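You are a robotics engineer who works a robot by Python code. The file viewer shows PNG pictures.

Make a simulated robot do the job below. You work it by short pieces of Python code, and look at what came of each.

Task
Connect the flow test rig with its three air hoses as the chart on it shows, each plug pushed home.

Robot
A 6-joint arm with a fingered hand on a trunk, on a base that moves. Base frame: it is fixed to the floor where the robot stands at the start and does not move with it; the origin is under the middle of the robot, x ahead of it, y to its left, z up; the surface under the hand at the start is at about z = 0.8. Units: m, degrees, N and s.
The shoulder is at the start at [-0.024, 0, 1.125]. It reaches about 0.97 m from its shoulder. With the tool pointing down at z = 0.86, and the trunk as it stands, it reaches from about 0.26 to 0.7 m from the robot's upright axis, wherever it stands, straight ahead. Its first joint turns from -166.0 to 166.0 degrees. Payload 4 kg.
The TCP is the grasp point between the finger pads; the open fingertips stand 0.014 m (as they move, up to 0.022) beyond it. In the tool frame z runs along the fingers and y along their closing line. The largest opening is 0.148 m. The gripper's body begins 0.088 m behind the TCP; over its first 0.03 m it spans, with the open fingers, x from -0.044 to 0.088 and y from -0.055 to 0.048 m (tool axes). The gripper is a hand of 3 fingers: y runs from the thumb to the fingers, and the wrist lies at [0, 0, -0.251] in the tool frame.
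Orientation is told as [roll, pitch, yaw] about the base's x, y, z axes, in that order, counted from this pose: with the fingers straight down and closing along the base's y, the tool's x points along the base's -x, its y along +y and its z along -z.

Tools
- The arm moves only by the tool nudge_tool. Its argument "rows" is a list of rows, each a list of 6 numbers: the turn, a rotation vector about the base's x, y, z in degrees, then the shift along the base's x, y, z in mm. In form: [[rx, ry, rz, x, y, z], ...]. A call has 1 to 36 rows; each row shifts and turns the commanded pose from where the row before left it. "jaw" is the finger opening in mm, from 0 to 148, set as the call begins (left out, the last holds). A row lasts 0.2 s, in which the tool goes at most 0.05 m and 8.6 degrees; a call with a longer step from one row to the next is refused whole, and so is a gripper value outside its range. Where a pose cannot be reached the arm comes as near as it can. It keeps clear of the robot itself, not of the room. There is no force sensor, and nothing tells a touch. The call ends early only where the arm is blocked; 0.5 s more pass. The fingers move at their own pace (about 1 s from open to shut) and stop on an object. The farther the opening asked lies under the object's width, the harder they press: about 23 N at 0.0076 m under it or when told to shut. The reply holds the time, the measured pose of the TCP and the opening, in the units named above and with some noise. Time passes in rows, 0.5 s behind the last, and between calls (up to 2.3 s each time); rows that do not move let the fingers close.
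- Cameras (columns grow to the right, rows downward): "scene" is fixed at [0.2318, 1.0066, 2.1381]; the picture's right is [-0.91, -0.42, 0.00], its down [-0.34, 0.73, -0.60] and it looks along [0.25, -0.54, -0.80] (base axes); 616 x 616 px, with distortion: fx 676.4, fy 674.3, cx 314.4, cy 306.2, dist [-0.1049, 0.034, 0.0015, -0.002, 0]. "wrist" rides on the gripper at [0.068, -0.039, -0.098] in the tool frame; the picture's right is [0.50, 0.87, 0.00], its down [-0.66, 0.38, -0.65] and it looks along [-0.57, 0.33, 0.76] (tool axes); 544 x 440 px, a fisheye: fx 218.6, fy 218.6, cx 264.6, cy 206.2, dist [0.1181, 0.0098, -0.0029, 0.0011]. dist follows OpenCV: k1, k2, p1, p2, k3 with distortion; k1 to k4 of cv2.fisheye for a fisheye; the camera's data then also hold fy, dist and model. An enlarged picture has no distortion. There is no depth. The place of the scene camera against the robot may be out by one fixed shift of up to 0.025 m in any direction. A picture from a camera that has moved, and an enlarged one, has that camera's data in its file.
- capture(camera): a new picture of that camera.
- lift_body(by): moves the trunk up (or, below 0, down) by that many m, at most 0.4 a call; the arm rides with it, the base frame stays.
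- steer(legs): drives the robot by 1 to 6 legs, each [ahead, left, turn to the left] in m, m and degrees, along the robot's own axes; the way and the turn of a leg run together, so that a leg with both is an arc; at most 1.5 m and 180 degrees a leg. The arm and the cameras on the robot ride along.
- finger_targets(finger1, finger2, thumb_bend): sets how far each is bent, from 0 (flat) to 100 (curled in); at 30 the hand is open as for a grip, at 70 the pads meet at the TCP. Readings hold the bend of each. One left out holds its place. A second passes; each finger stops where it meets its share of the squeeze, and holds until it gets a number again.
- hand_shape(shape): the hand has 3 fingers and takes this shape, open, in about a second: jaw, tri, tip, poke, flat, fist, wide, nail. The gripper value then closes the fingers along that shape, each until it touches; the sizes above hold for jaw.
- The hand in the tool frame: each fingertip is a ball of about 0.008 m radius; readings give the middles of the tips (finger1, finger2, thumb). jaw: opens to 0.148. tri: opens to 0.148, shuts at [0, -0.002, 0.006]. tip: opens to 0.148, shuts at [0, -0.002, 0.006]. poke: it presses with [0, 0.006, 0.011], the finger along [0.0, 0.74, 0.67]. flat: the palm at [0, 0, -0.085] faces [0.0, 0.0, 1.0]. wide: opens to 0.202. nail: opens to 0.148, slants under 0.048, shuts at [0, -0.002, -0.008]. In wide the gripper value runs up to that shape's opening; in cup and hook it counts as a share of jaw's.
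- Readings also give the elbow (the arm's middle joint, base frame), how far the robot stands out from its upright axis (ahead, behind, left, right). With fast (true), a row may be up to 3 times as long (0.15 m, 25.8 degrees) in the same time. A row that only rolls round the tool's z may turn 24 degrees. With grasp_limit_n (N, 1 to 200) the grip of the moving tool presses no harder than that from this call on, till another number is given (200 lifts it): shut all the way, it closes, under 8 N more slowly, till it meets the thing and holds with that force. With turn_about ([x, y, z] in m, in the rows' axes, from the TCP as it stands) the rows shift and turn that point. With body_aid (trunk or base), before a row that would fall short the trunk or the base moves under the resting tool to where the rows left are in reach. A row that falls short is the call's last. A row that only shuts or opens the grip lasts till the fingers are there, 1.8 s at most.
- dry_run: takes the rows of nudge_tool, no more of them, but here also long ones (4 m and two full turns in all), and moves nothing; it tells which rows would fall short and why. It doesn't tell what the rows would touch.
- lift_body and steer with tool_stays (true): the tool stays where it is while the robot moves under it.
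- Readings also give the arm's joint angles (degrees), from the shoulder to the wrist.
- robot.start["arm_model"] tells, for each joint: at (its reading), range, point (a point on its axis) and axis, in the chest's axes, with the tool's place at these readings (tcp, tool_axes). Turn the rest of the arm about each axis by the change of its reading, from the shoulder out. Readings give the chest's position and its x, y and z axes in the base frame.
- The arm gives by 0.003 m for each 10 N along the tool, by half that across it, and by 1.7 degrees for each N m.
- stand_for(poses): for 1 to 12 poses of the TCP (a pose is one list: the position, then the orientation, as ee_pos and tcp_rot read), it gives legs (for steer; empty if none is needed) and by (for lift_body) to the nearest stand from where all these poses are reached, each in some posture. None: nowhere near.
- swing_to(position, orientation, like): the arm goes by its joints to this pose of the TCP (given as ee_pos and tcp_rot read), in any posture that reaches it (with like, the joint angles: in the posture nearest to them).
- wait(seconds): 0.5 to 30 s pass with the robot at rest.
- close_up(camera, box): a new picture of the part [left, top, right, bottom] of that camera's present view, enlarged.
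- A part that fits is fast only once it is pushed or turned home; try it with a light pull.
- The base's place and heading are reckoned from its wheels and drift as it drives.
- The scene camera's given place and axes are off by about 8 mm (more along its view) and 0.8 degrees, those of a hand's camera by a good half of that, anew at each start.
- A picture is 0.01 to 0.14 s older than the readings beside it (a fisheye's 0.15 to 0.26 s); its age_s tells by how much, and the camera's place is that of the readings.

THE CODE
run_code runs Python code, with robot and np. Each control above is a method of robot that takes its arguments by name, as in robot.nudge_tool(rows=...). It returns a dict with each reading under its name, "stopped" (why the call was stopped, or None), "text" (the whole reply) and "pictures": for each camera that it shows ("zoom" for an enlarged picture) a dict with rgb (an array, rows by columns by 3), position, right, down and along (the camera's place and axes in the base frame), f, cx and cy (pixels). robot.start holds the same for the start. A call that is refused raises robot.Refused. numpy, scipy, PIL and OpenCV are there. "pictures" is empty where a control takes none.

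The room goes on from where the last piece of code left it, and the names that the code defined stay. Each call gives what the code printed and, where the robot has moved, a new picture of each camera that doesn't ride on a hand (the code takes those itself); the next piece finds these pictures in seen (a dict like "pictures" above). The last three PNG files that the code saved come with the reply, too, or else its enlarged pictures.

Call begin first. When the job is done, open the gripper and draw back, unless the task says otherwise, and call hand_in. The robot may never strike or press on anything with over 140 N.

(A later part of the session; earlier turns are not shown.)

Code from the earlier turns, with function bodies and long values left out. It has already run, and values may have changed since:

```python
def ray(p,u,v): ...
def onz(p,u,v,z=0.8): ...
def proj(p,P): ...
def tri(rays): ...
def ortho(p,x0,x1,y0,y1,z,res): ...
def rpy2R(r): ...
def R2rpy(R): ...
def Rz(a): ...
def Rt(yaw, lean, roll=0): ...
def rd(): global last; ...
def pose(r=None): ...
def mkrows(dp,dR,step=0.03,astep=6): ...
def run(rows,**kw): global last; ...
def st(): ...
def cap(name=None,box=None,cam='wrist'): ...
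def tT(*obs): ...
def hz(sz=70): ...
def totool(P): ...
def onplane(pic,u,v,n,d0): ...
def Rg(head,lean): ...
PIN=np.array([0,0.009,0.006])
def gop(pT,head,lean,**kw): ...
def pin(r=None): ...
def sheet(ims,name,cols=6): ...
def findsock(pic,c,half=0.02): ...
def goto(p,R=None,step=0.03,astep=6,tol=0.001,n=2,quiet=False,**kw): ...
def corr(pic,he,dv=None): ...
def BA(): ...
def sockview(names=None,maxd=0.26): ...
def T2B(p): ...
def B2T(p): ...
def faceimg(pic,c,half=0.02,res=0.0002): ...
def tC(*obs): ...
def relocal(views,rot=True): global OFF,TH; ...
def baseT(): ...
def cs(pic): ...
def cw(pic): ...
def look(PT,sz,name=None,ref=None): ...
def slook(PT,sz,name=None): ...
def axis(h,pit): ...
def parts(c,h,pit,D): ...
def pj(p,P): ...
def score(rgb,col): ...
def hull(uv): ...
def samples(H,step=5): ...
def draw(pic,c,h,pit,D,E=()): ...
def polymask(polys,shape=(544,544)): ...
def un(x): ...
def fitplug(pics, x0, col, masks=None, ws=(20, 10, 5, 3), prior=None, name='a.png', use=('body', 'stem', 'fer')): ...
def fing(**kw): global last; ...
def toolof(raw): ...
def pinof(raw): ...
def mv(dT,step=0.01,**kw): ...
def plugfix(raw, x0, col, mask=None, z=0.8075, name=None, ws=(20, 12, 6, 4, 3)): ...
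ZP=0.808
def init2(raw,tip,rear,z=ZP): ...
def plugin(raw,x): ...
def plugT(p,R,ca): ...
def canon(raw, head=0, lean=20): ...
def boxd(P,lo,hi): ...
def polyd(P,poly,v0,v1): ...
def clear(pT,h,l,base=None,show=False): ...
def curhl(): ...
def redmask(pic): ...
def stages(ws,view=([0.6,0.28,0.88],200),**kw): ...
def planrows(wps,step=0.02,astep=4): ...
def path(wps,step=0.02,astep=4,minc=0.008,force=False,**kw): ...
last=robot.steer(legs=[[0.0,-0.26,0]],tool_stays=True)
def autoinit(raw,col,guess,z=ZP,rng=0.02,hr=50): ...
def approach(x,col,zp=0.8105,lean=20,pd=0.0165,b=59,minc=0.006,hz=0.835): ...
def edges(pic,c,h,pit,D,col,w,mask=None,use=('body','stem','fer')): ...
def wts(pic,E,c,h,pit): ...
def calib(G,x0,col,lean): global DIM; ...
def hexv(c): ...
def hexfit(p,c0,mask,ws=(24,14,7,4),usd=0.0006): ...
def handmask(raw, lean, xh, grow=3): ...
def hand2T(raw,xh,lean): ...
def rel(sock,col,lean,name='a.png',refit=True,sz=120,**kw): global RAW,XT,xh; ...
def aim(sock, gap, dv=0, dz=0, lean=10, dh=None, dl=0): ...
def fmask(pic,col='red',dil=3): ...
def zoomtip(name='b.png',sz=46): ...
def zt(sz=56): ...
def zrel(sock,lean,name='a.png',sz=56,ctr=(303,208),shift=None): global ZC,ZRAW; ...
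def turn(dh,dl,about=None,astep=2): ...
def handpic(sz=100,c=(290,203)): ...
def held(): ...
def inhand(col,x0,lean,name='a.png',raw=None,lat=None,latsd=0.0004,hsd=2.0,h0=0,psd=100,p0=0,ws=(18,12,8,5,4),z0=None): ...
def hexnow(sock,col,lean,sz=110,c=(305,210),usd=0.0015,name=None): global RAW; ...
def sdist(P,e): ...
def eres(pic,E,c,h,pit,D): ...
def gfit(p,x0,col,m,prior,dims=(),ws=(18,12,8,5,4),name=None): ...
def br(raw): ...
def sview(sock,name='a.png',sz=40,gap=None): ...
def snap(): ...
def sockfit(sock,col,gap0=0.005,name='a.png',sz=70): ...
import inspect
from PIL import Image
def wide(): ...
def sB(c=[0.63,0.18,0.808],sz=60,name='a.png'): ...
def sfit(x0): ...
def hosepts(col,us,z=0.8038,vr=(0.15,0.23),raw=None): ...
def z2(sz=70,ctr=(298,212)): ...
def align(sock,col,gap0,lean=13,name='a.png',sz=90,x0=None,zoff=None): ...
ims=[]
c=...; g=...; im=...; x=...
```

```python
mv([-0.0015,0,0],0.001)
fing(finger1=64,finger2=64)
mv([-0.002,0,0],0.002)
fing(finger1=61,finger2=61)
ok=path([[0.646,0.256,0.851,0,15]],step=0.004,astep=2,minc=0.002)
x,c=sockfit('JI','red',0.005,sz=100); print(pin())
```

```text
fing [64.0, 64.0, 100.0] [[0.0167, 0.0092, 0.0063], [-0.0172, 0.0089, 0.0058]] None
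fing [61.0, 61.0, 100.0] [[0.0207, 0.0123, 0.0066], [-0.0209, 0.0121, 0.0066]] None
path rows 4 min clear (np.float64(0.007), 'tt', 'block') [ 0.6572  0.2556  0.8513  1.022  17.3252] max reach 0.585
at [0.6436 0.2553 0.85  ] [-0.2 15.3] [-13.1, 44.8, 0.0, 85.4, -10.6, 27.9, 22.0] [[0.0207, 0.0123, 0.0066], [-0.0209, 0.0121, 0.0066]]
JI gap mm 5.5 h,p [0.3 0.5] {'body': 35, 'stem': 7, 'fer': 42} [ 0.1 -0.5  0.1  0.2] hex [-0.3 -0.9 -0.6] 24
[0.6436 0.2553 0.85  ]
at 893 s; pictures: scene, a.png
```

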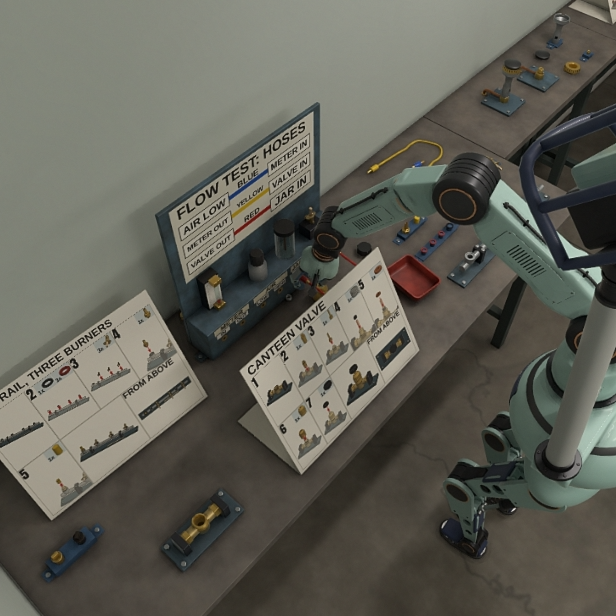

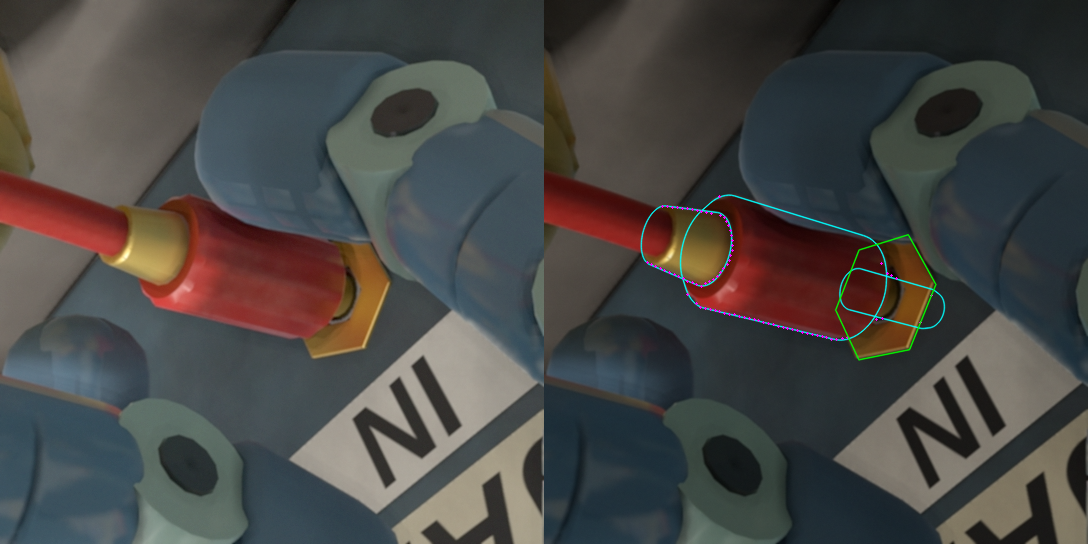

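```python
mv([-0.0005,0,-0.0005],0.001)
ims=[]
fing(finger1=64,finger2=64)
fing(finger1=70,finger2=70); rd(); snap()
for i in range(5):
    mv([0.002,0,0],0.002); snap()
    f=np.array(last['fingertips'])
    if f[0,0]-f[1,0]>0.0235 or last['stopped']: print('spread'); break
sheet(ims,'a.png',3)
```

```text
fing [64.0, 64.0, 99.0] [[0.0164, 0.0097, 0.0058], [-0.0162, 0.0091, 0.0061]] None
fing [67.0, 69.0, 100.0] [[0.0099, 0.0036, 0.0076], [-0.0093, 0.0035, 0.0062]] None
[0.6454 0.255  0.8495] [-0.2 15.3] [[0.0106, 0.0049, 0.007], [-0.0082, 0.0048, 0.0055]]
[0.6465 0.2551 0.8504] [-0.1 15.2] [[0.0103, 0.0035, 0.0065], [-0.0076, 0.0036, 0.0057]]
[0.6466 0.2552 0.8497] [-0.1 15.1] [[0.011, 0.0031, 0.007], [-0.0078, 0.0029, 0.0065]]
[0.6485 0.2556 0.8497] [-0.1 15. ] [[0.0111, 0.0023, 0.0073], [-0.008, 0.0023, 0.0049]]
[0.6498 0.255  0.8503] [-0.1 14.9] [[0.0108, 0.0004, 0.0061], [-0.009, 0.0007, 0.0051]]
[0.6521 0.2536 0.8505] [-0.1 14.8] [[0.0108, -0.0005, 0.0055], [-0.0081, -0.0001, 0.0054]]
at 903 s; pictures: scene, a.png
```

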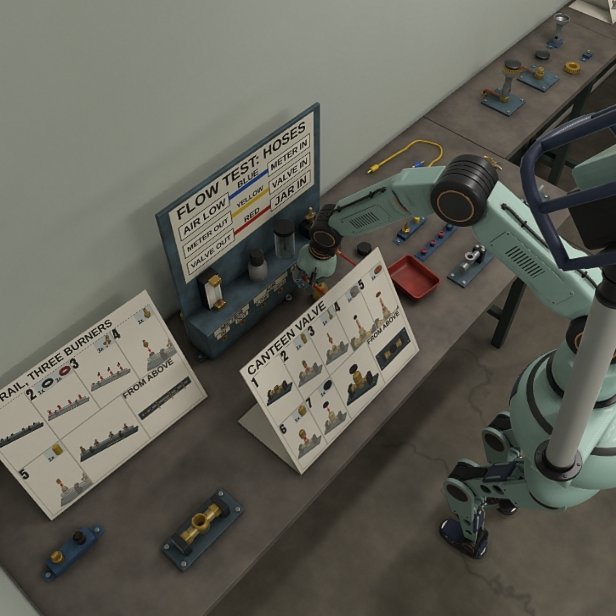

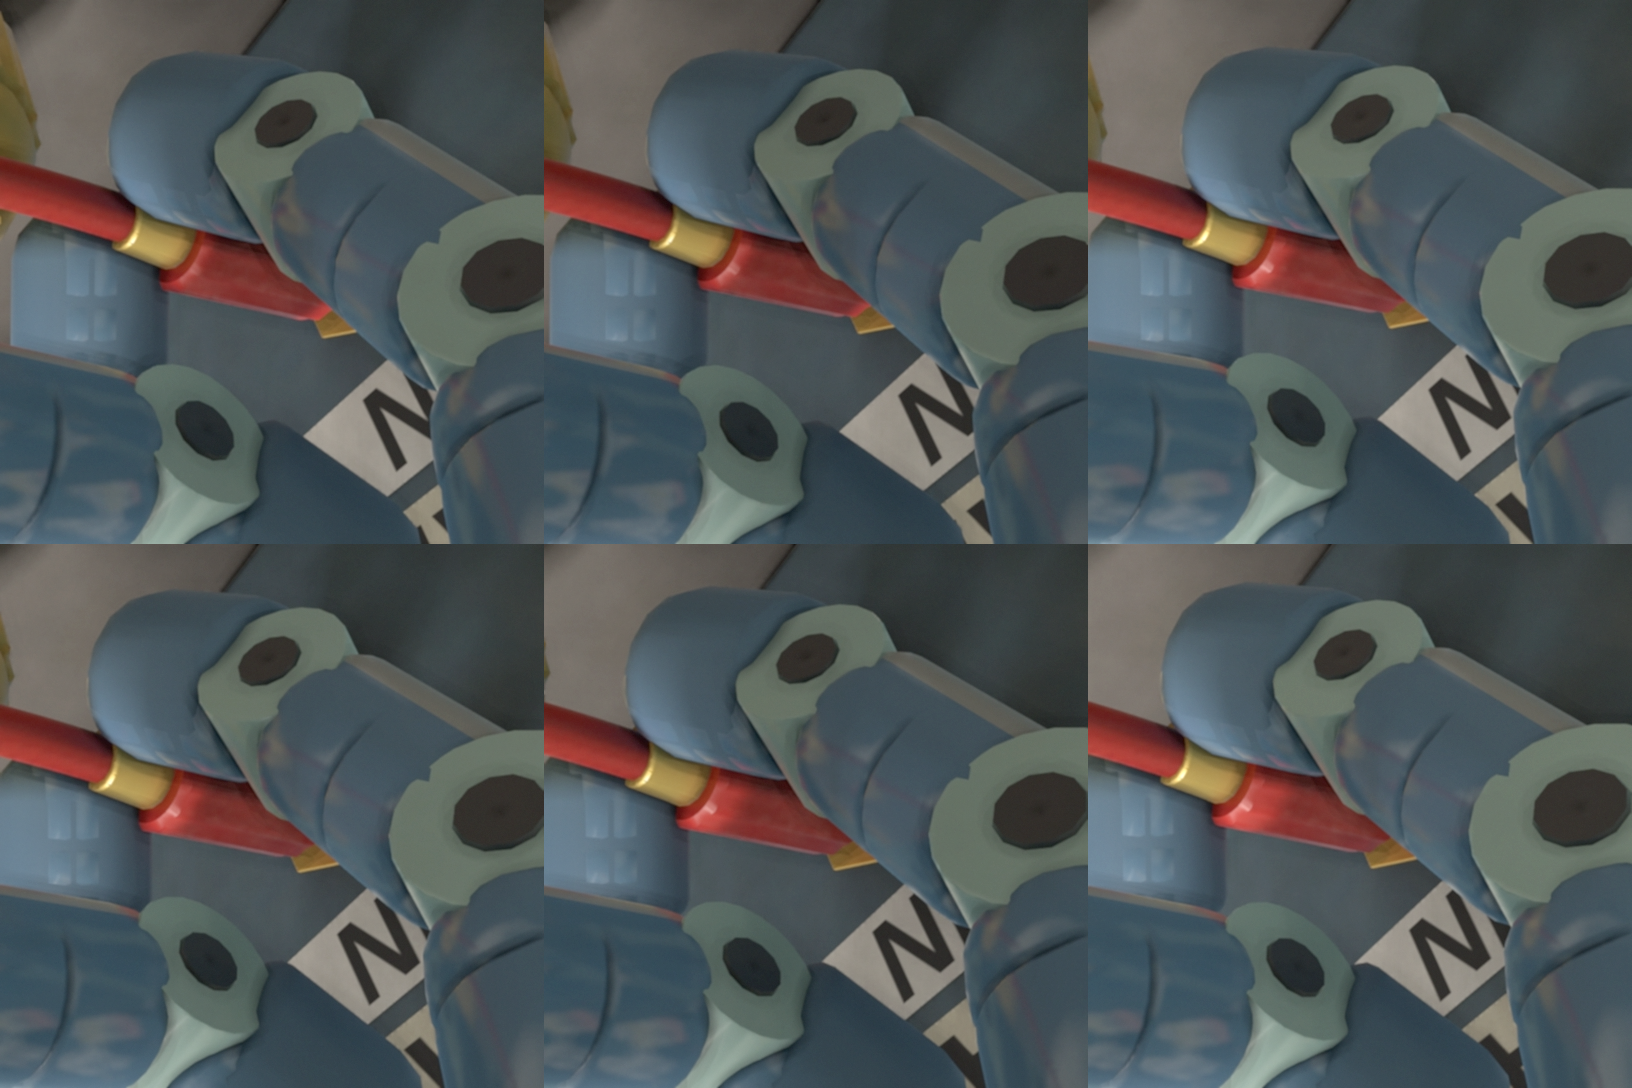

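```python
def pushhome(nmax=6):
    global ims
    ims=[]; y0=np.mean([last['fingertips'][0][1],last['fingertips'][1][1]]); ymin=y0
    for i in range(nmax):
        mv([0.002,0,0],0.002); snap()
        f=np.array(last['fingertips']); y=f[:2,1].mean()
        if y>ymin+0.0025: print('sprang'); break
        ymin=min(y,ymin)
        if f[0,0]-f[1,0]>0.0235 or last['stopped']: print('spread'); break
        if clear(pin(),*curhl())[0]<0.002: print('close'); break
    sheet(ims,'a.png',3)
pushhome()
```

```text
[0.6519 0.255  0.8517] [-0.1 14.8] [[0.0109, -0.0011, 0.0052], [-0.0079, -0.0009, 0.0048]]
[0.6527 0.2563 0.8494] [-0.2 14.8] [[0.0087, 0.0011, 0.0066], [-0.0108, 0.0026, 0.0069]]
sprang
at 905 s; pictures: scene, a.png
```

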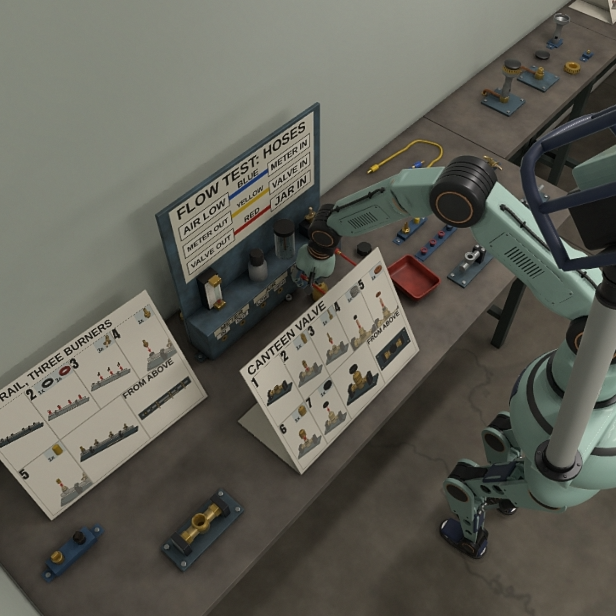

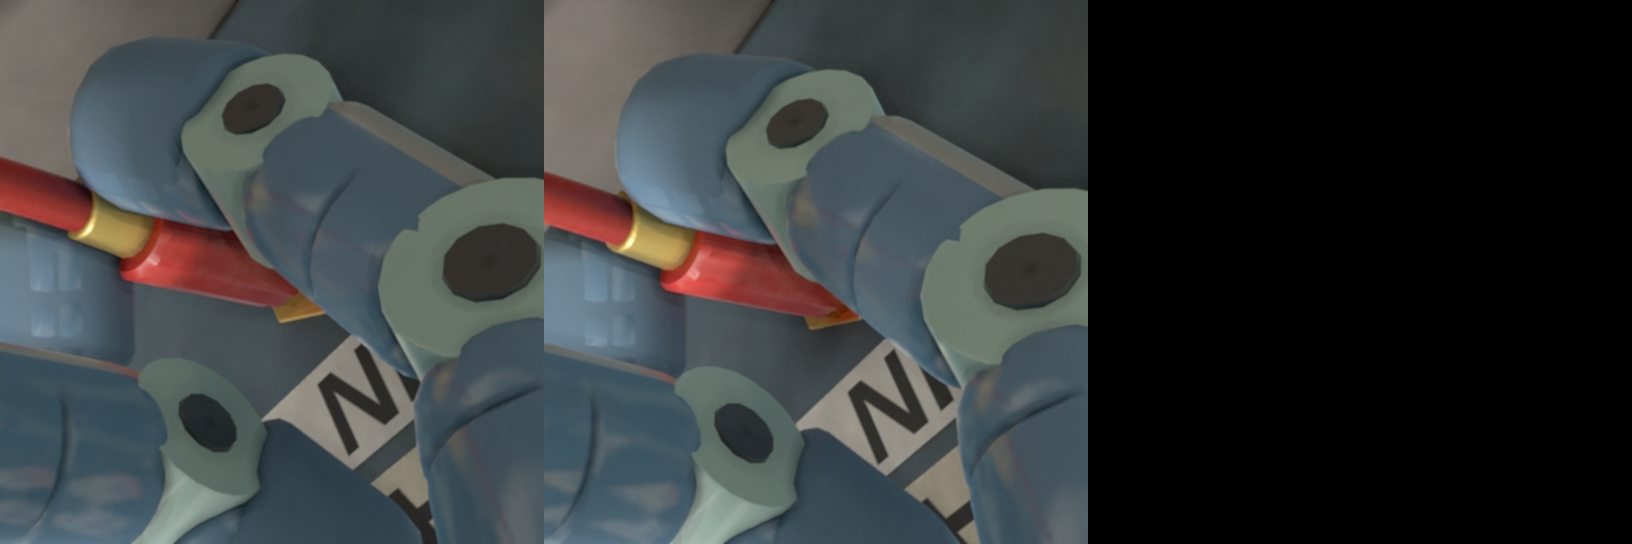

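```python
pushhome(4)
```

```text
[0.6562 0.2571 0.8494] [-0.2 14.8] [[0.0087, 0.0011, 0.0066], [-0.0108, 0.0026, 0.0069]]
[0.6566 0.2562 0.8499] [-0.2 14.6] [[0.0096, -0.0004, 0.0054], [-0.0101, 0.0022, 0.0061]]
[0.6572 0.2566 0.8499] [-0.2 14.6] [[0.0091, -0.0009, 0.0055], [-0.0108, 0.0009, 0.0057]]
[0.6623 0.2554 0.8492] [-0.2 14.6] [[0.0125, -0.004, 0.0059], [-0.0091, -0.0029, 0.0045]]
close
at 910 s; pictures: scene, a.png
```

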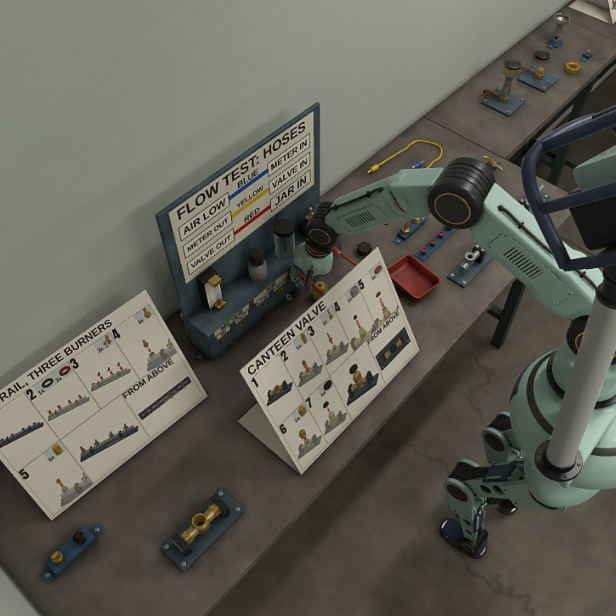

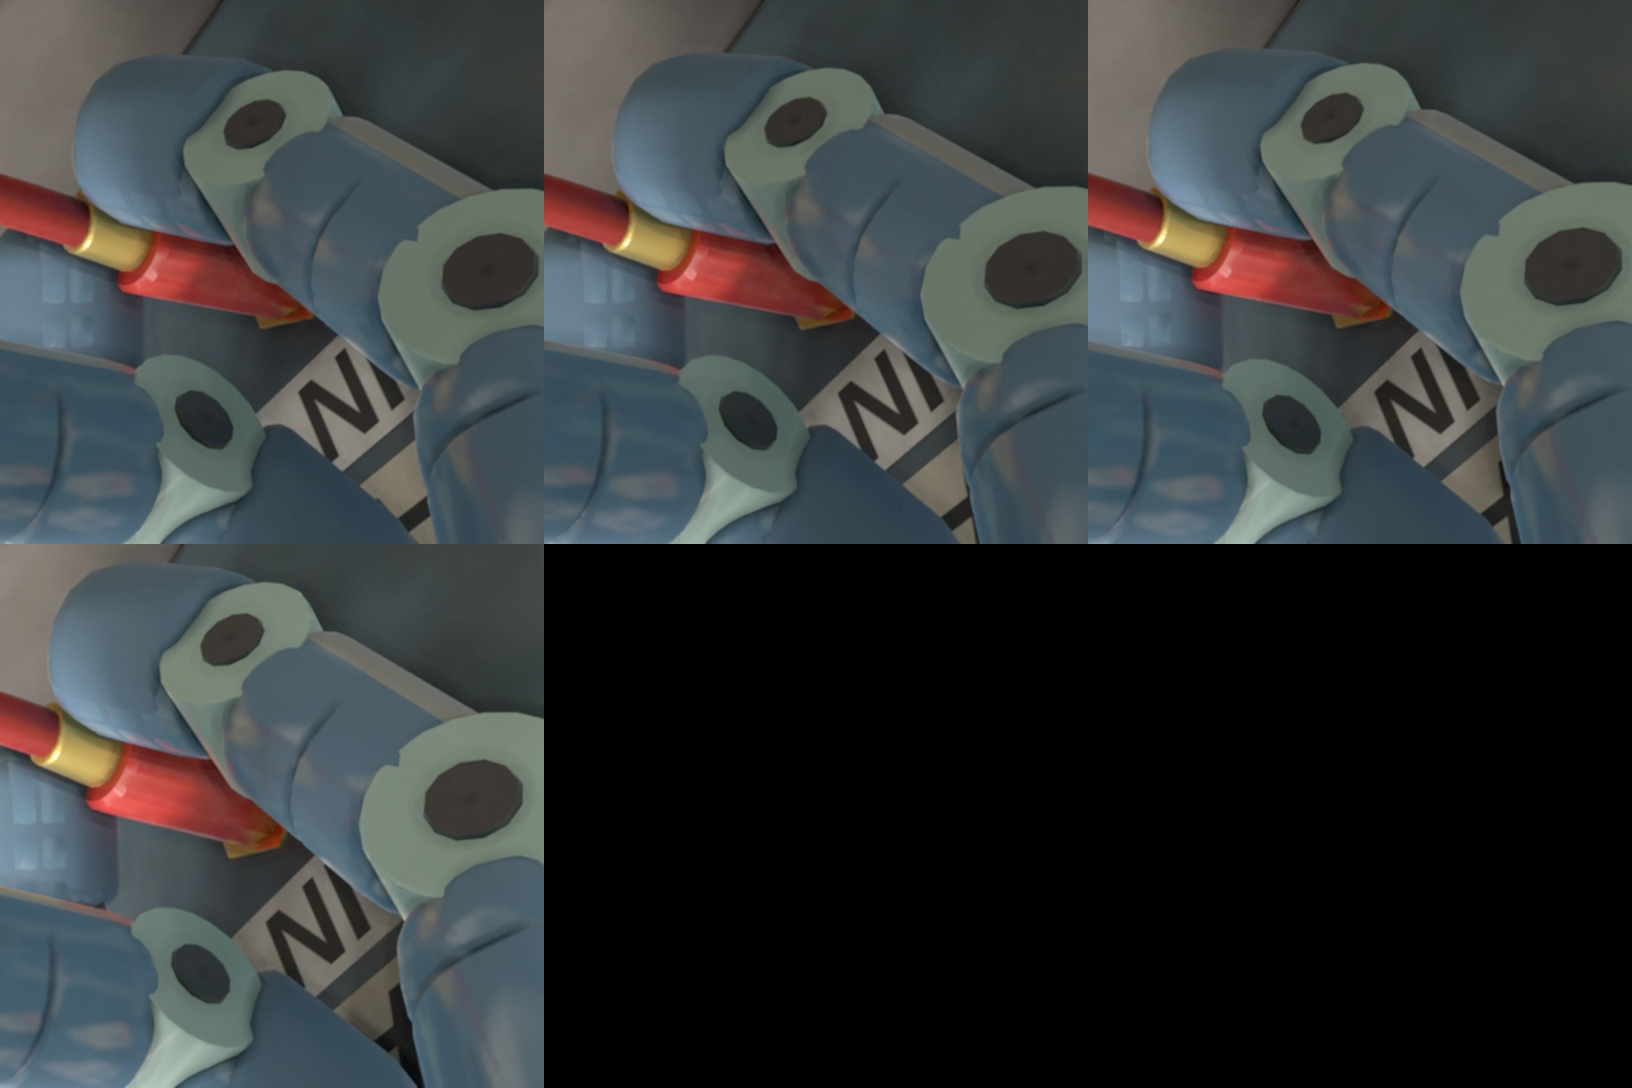

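```python
ims=[]
mv([-0.010,0,0],0.003); snap()
mv([-0.005,0,0],0.002); snap()
mv([-0.003,0,0],0.002); snap()
fing(finger1=60,finger2=60); rd()
sheet(ims,'b.png',3)
x,c=sockfit('JI','red',0.0,sz=100)
```

```text
[0.6552 0.257  0.8499] [-0.1 14.8] [[0.0095, 0.0021, 0.0066], [-0.0102, 0.0032, 0.0059]]
[0.6516 0.2559 0.849 ] [-0.1 14.9] [[0.0087, 0.0047, 0.0073], [-0.0101, 0.0058, 0.0069]]
[0.6493 0.2552 0.8499] [-0.2 15. ] [[0.0093, 0.0071, 0.0068], [-0.0102, 0.0081, 0.0066]]
fing [60.0, 60.0, 100.0] [[0.0215, 0.0137, 0.0062], [-0.0212, 0.0145, 0.0059]] None
JI gap mm -0.6 h,p [ 1.1 -0.9] {'body': 44, 'stem': 0, 'fer': 41} [-0.5  0.1  0.4 -0.3] hex [-0.4 -1.1 -1.2] 17
at 916 s; pictures: scene, b.png, a.png
```

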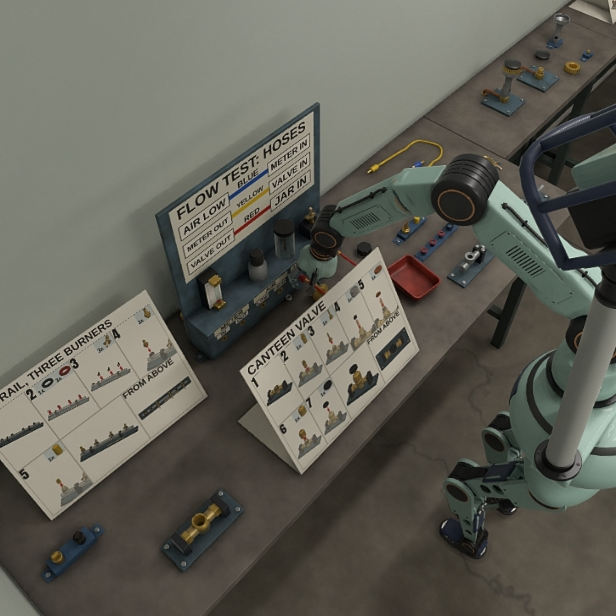

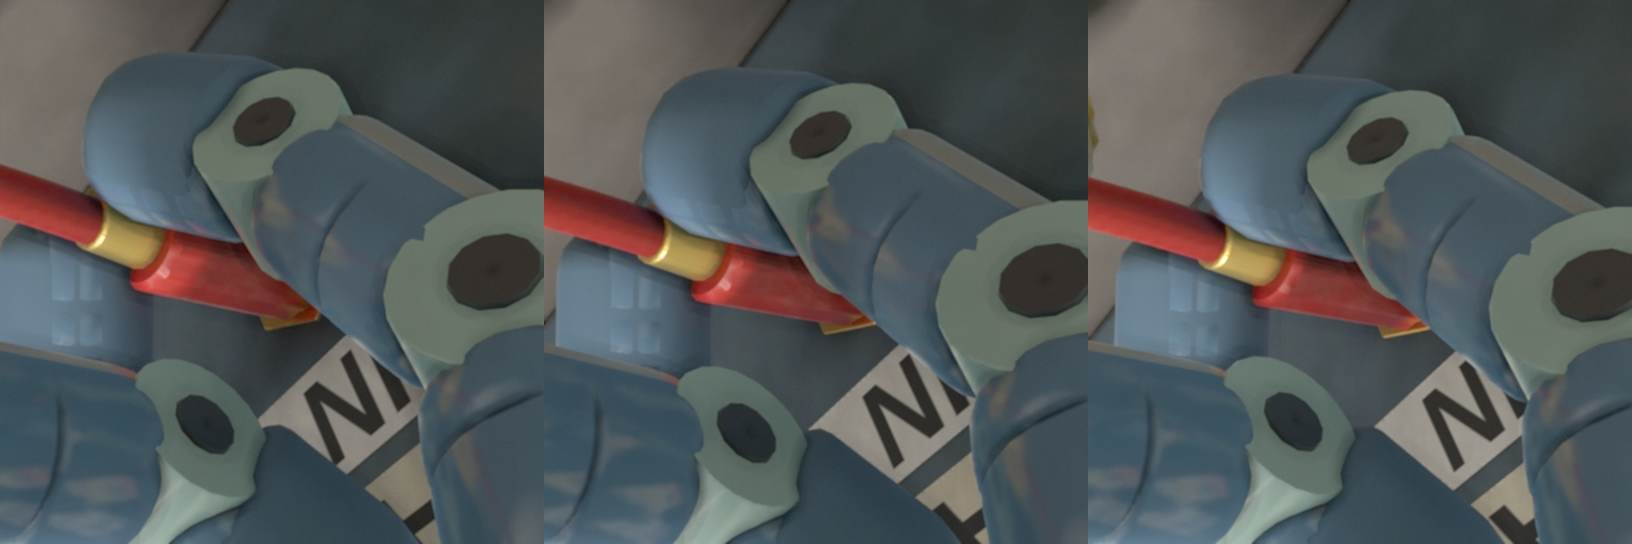

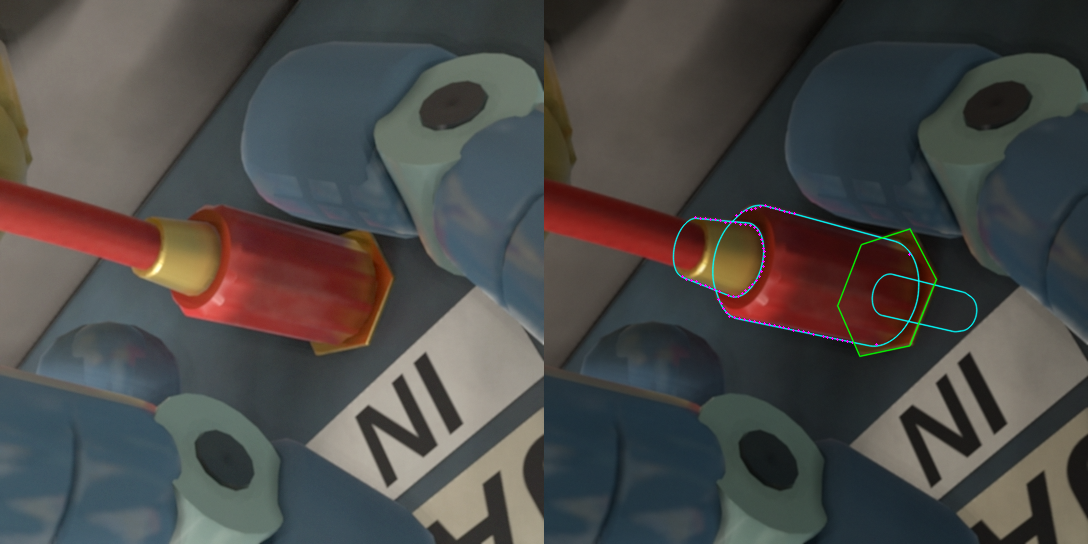

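```python
ok=path([[0.645,0.256,0.875,0,13],[0.62,0.256,0.92,0,5],[0.60,0.20,0.96,-20,0]],step=0.012,minc=0.004)
w=cap(); Image.fromarray(br(w)).resize((1088,880)).save('w.png')
Z=slook([0.62,0.33,0.82],230); Image.fromarray(br(Z)).resize((1000,1000),Image.LANCZOS).save('s.png')
```

```text
path rows 14 min clear (np.float64(0.014), 'tt', 'block') [ 0.6478  0.2559  0.8589 -0.1583 14.4001] max reach 0.603
at [0.6003 0.1989 0.9597] [-19.7  -0.1] [-7.9, 35.5, 0.0, 80.2, -1.2, 56.9, 28.5] [[0.0225, 0.0128, 0.0056], [-0.0228, 0.0125, 0.0065]]
at 920 s; pictures: scene, w.png, s.png
```

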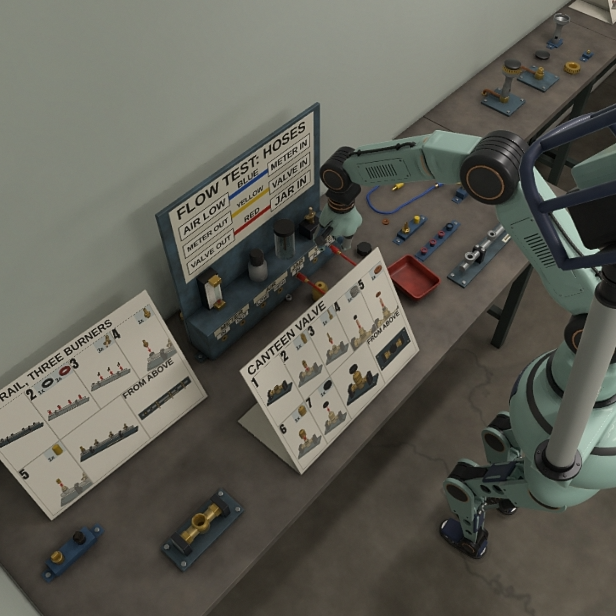

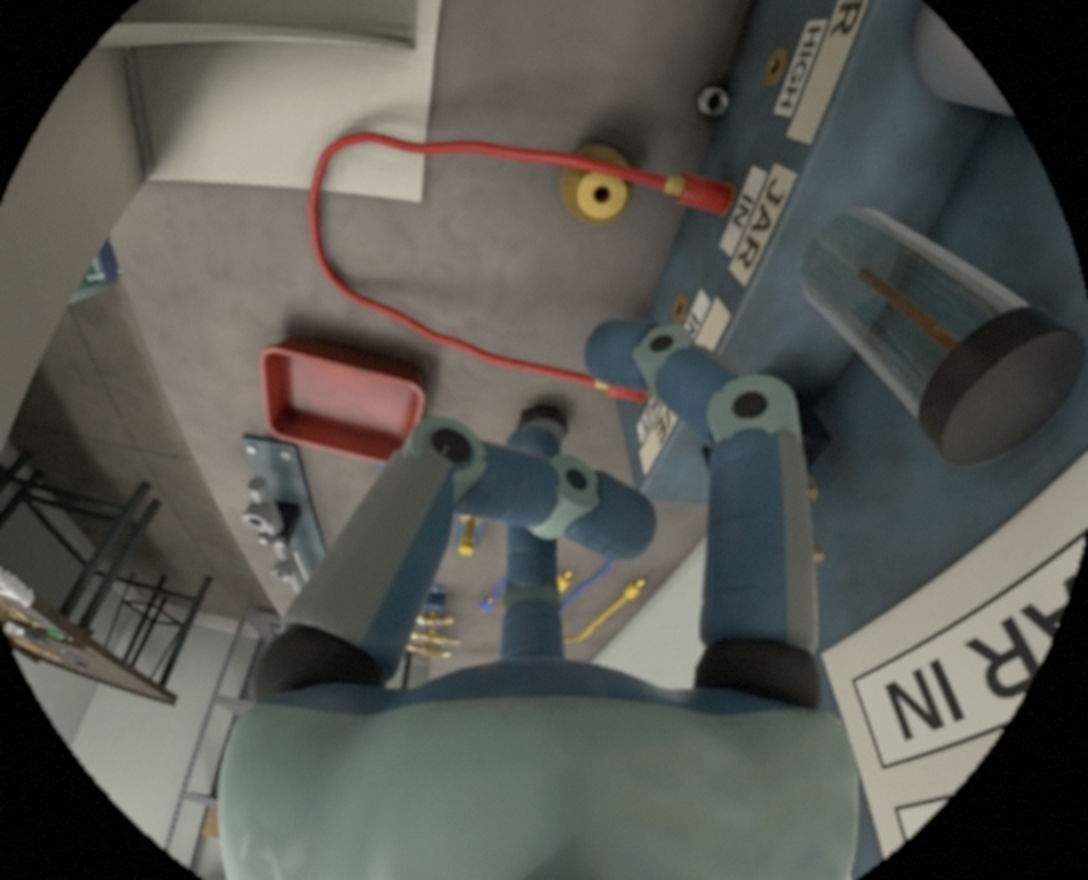

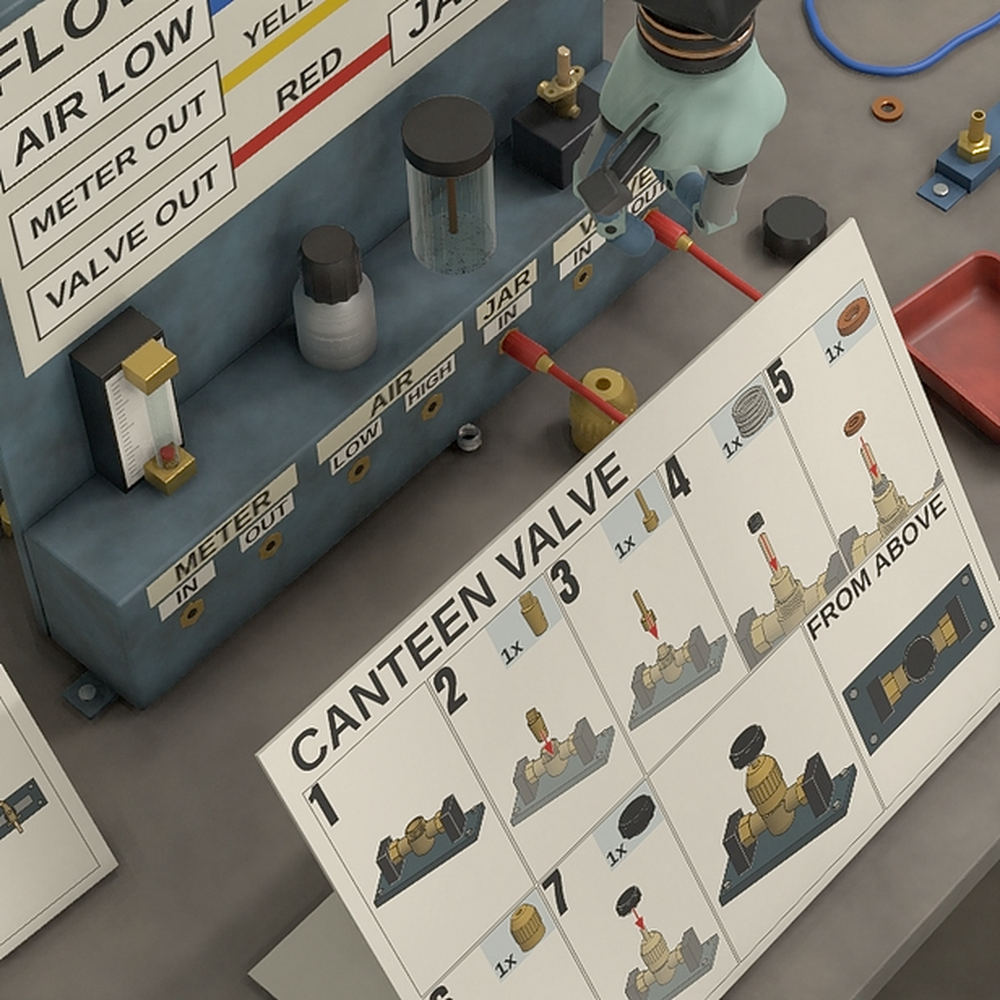

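```python
print(last['text'])
am=robot.start['arm_model']; print(am)
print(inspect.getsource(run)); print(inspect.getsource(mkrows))
def poseof(pT,h,l):
    R=Rg(h,l); p=T2B(pT)-R@PIN; return [float(v) for v in np.r_[p,R2rpy(R)]]
try:
    print(robot.stand_for(poses=[poseof([0.714,-0.23,0.81],180,0),poseof([0.72,-0.3,1.42],180,0)])['text'])
except Exception as e: print(e)
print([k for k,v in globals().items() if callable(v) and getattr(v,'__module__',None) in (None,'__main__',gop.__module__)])
```

```text
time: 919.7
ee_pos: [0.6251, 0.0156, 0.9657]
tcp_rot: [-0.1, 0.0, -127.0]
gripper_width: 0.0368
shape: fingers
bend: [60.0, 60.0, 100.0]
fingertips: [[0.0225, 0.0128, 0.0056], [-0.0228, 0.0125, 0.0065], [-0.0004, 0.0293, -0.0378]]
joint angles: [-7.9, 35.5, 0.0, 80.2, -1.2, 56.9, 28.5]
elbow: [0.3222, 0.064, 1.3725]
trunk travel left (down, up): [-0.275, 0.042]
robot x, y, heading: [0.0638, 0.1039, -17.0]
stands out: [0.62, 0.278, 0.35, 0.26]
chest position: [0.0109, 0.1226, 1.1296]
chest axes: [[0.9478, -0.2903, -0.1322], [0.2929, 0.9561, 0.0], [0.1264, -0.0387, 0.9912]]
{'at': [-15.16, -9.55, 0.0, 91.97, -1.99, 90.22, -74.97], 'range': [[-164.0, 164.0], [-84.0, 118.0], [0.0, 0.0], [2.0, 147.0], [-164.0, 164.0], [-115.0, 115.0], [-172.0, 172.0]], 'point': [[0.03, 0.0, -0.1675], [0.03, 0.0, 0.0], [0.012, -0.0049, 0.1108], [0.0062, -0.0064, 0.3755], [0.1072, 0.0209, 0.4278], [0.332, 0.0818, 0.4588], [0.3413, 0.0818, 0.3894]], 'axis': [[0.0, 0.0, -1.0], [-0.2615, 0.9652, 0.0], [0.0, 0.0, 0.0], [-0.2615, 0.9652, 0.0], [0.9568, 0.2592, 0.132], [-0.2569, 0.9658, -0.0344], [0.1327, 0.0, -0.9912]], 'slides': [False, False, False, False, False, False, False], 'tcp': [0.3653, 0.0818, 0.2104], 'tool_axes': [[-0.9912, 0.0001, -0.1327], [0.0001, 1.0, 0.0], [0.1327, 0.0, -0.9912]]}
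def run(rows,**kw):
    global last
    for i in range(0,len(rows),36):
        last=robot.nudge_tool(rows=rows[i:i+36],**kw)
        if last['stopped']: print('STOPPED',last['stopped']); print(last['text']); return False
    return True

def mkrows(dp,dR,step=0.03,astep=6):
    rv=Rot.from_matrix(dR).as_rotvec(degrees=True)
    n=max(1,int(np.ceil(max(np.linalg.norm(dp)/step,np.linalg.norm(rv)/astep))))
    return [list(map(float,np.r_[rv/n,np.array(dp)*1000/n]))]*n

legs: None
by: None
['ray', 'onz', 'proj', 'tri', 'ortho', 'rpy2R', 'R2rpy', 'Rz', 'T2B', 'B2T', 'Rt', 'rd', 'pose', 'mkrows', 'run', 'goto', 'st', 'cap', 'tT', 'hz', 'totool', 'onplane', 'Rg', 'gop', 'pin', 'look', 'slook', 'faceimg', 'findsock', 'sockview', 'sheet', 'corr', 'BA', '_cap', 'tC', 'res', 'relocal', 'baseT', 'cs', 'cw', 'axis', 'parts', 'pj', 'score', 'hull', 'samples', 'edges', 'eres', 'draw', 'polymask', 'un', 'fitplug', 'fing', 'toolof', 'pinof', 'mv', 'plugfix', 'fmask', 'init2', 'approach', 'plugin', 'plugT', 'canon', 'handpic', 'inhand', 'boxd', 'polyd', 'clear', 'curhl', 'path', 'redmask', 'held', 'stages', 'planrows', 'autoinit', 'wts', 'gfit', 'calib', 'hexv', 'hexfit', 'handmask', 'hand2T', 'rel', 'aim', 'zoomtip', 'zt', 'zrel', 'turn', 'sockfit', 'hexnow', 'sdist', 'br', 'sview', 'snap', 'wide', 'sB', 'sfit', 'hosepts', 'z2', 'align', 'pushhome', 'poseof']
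at 920 s; pictures: scene
```

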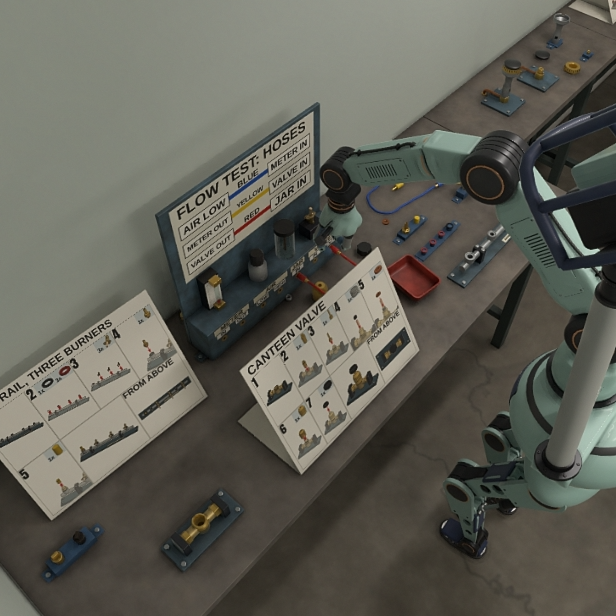

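```python
ok=path([[0.60,0.10,0.98,0,0]],step=0.02,minc=0.004)
r=robot.steer(legs=[[0.0,-0.24,0],[0.03,0,0]]); rd(); print(r['stopped'],baseT(),pin(),last['stands out'])
ok=path([[0.66,-0.22,0.95,0,5]],step=0.02)
w=cap(); Image.fromarray(br(w)).resize((1088,880)).save('w.png')
```

```text
path rows 6 min clear (np.float64(0.047), 'k1', 'items') [  0.6002   0.1824   0.9631 -16.4478  -0.0833] max reach 0.6
at [0.5994 0.1014 0.9792] [-0.5  0.1] [2.2, 33.0, 0.0, 80.9, 0.3, 58.4, -1.6] [[0.0225, 0.0128, 0.0056], [-0.0228, 0.0125, 0.0065]]
None (array([ 0.0563, -0.1166]), np.float64(0.06261093460539158)) [ 0.6282 -0.1437  0.9789] [0.61, 0.278, 0.35, 0.26]
path rows 5 min clear (np.float64(0.154), 'palm', 'wall') [ 0.66 -0.22  0.95  0.    5.  ] max reach 0.609
at [ 0.6599 -0.2189  0.9516] [-0.2  4.9] [9.6, 37.7, 0.0, 77.7, 2.4, 52.2, -10.6] [[0.0225, 0.0128, 0.0056], [-0.0228, 0.0125, 0.0065]]
at 928 s; pictures: scene, w.png
```

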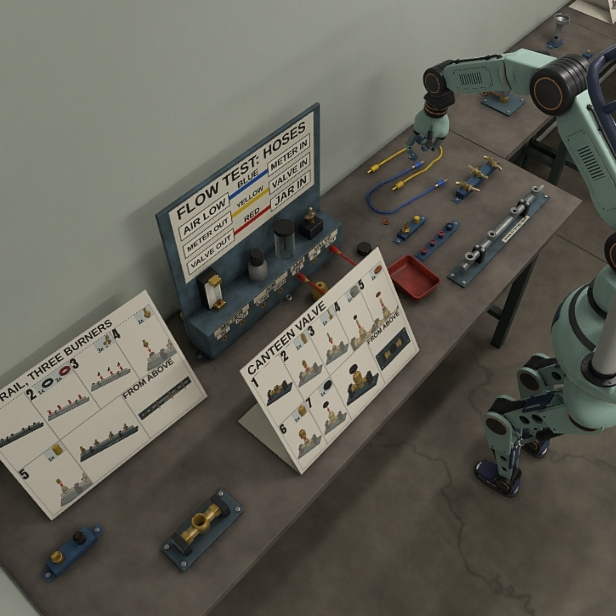

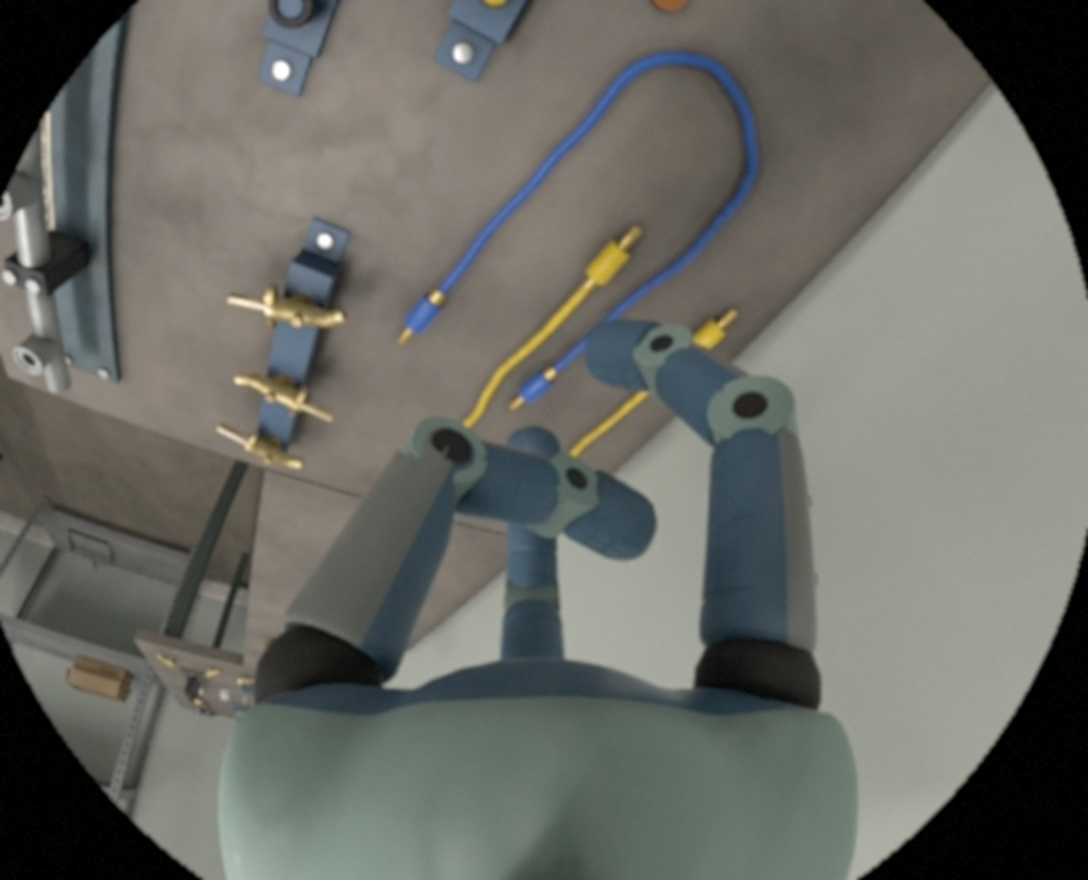

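```python
raw=look([0.71,-0.23,0.808],90)
p=cw(w); g=B2T(onz(p,620/2,250/2,0.808)); print(g)
x0=autoinit(raw,'yellow',np.array([g[0],g[1],0.808,75,0]),rng=0.012); xY=plugfix(raw,x0,'yellow',fmask(raw,'yellow'),ZP,name='b.png')
last=robot.hand_shape(shape='nail'); print(last['fingertips'])
ims=[]
for j in (40,28,15,6,0):
    last=robot.nudge_tool(rows=[[0]*6],jaw=j); rd(); print(j,last['gripper_width'],last['bend'],last['fingertips']); ims.append(br(handpic(160,(280,200))))
sheet(ims,'a.png',3)
```

```text
[ 0.712  -0.1991  0.808 ]
plug [ 0.7114 -0.1973  0.808 ] 84.42552544086189 n 98 med 0.40298675099907655 mean -0.027182298530844334
[[0.0699, 0.0392, 0.0072], [-0.0681, 0.0397, 0.0072], [-0.0001, -0.0745, 0.0077]]
40 0.0378 [63.0, 64.0, 52.0] [[0.0239, 0.0137, -0.0084], [-0.0233, 0.0139, -0.0082], [-0.0002, -0.0285, -0.0078]]
28 0.0271 [68.0, 68.0, 55.0] [[0.0183, 0.0115, -0.008], [-0.019, 0.0111, -0.0078], [0.001, -0.0218, -0.0082]]
15 0.0147 [72.0, 72.0, 59.0] [[0.013, 0.0082, -0.0072], [-0.0128, 0.0069, -0.0092], [0.0002, -0.0147, -0.0079]]
6 0.0067 [73.0, 73.0, 62.0] [[0.0098, 0.0062, -0.0081], [-0.0084, 0.0059, -0.0084], [-0.0002, -0.0112, -0.0092]]
0 0.0 [75.0, 75.0, 85.0] [[0.0058, 0.0033, -0.0089], [-0.0048, 0.004, -0.0088], [0.0002, -0.0056, -0.0087]]
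at 938 s; pictures: scene, b.png, a.png
```

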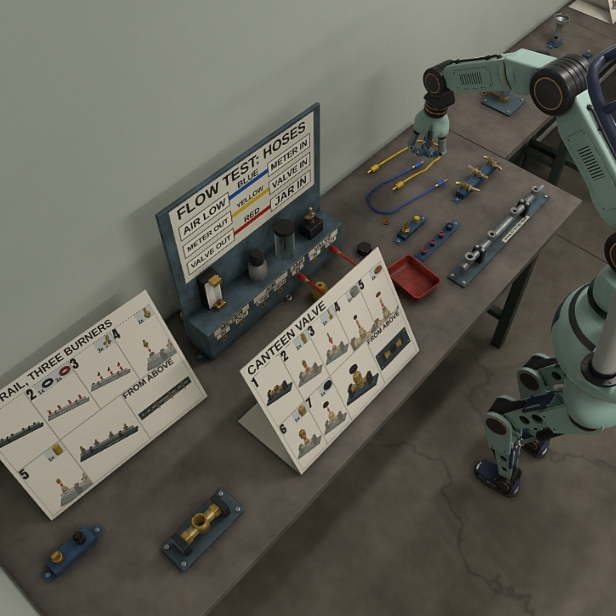

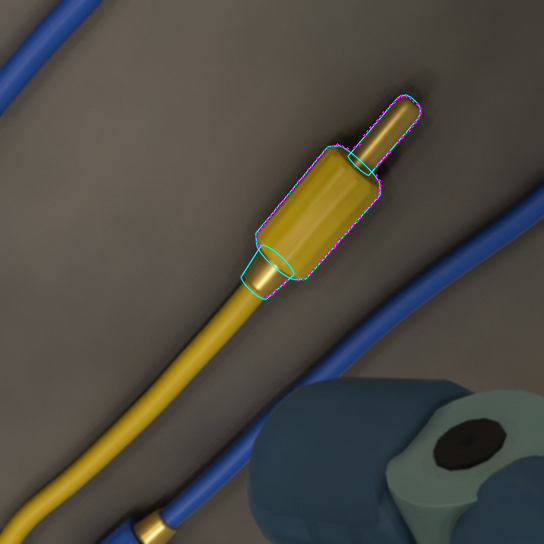

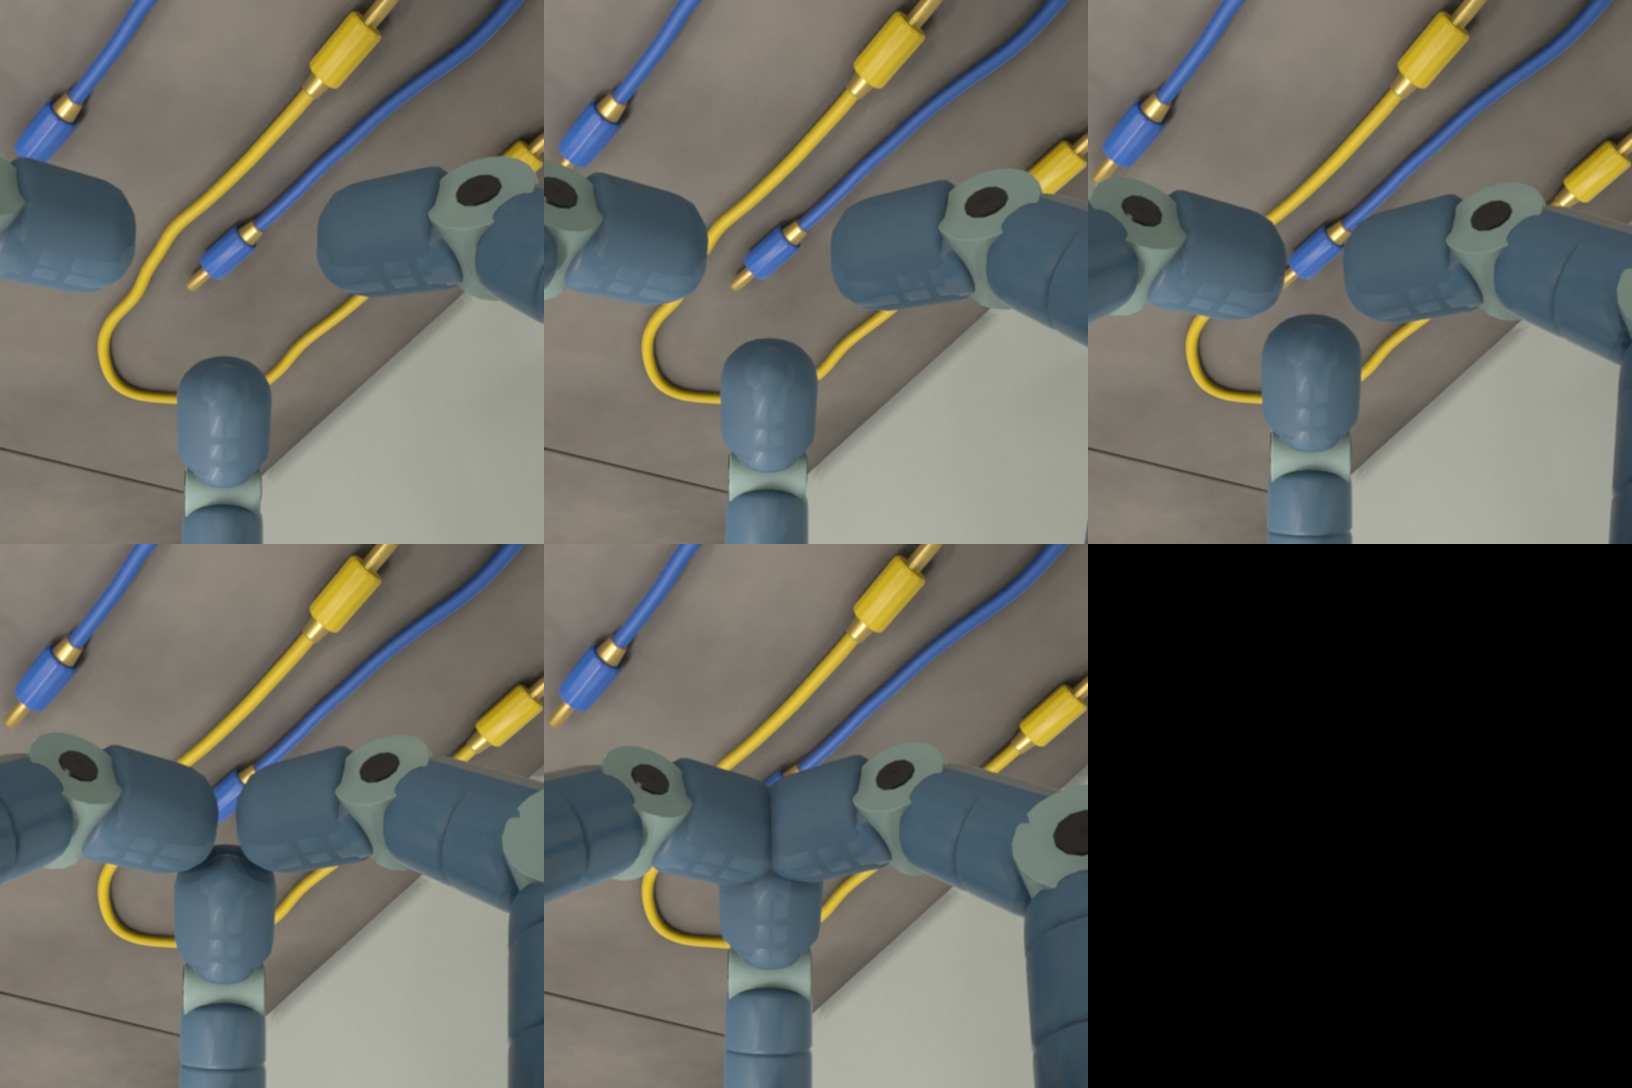

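```python
NP=np.array([0,-0.0035,-0.0075])
def n2p(cT,h,l):
    R=Rg(h,l); return np.r_[B2T(T2B(cT)+R@(PIN-NP)),h,l]
def npos(raw=None):
    p,R=pose() if raw is None else toolof(raw); return B2T(p+R@NP)
def jaw(j,**kw):
    global last
    last=robot.nudge_tool(rows=[[0]*6],jaw=j,**kw); rd(); print('jaw',j,last['gripper_width'],last['bend'],last['fingertips'],last['stopped'])
jaw(30)
c=xY[:3]-0.013*axis(xY[3],0); hN=xY[3]-90
ok=path([n2p([c[0],c[1],0.87],hN,0),n2p([c[0],c[1],0.828],hN,0)],step=0.015)
G=handpic(130,(280,200)); xY=plugfix(G,xY,'yellow',fmask(G,'yellow'),ZP,name='a.png'); print(npos(G),xY[:3]-0.013*axis(xY[3],0))
w=cap(); Image.fromarray(br(w)).resize((1088,880)).save('w.png')
```

```text
jaw 30 0.029 [67.0, 67.0, 55.0] [[0.0198, 0.0125, -0.0082], [-0.0209, 0.0104, -0.0083], [-0.0001, -0.0223, -0.0081]] None
path rows 11 min clear (np.float64(0.076), 'wrist', 'wall') [ 0.7225 -0.2115  0.8565 -5.5745  0.    ] max reach 0.688
at [ 0.7229 -0.2124  0.8143] [-5.3  0.1] [7.8, 63.9, 0.0, 48.3, 1.5, 60.2, -3.1] [[0.0198, 0.0125, -0.0082], [-0.0209, 0.0104, -0.0083]]
plug [ 0.7142 -0.1984  0.808 ] 84.5124054075682 n 103 med 0.613458580573365 mean -0.4906891099494701
[ 0.7113 -0.2131  0.8266] [ 0.713  -0.2113  0.808 ]
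at 943 s; pictures: scene, a.png, w.png
```

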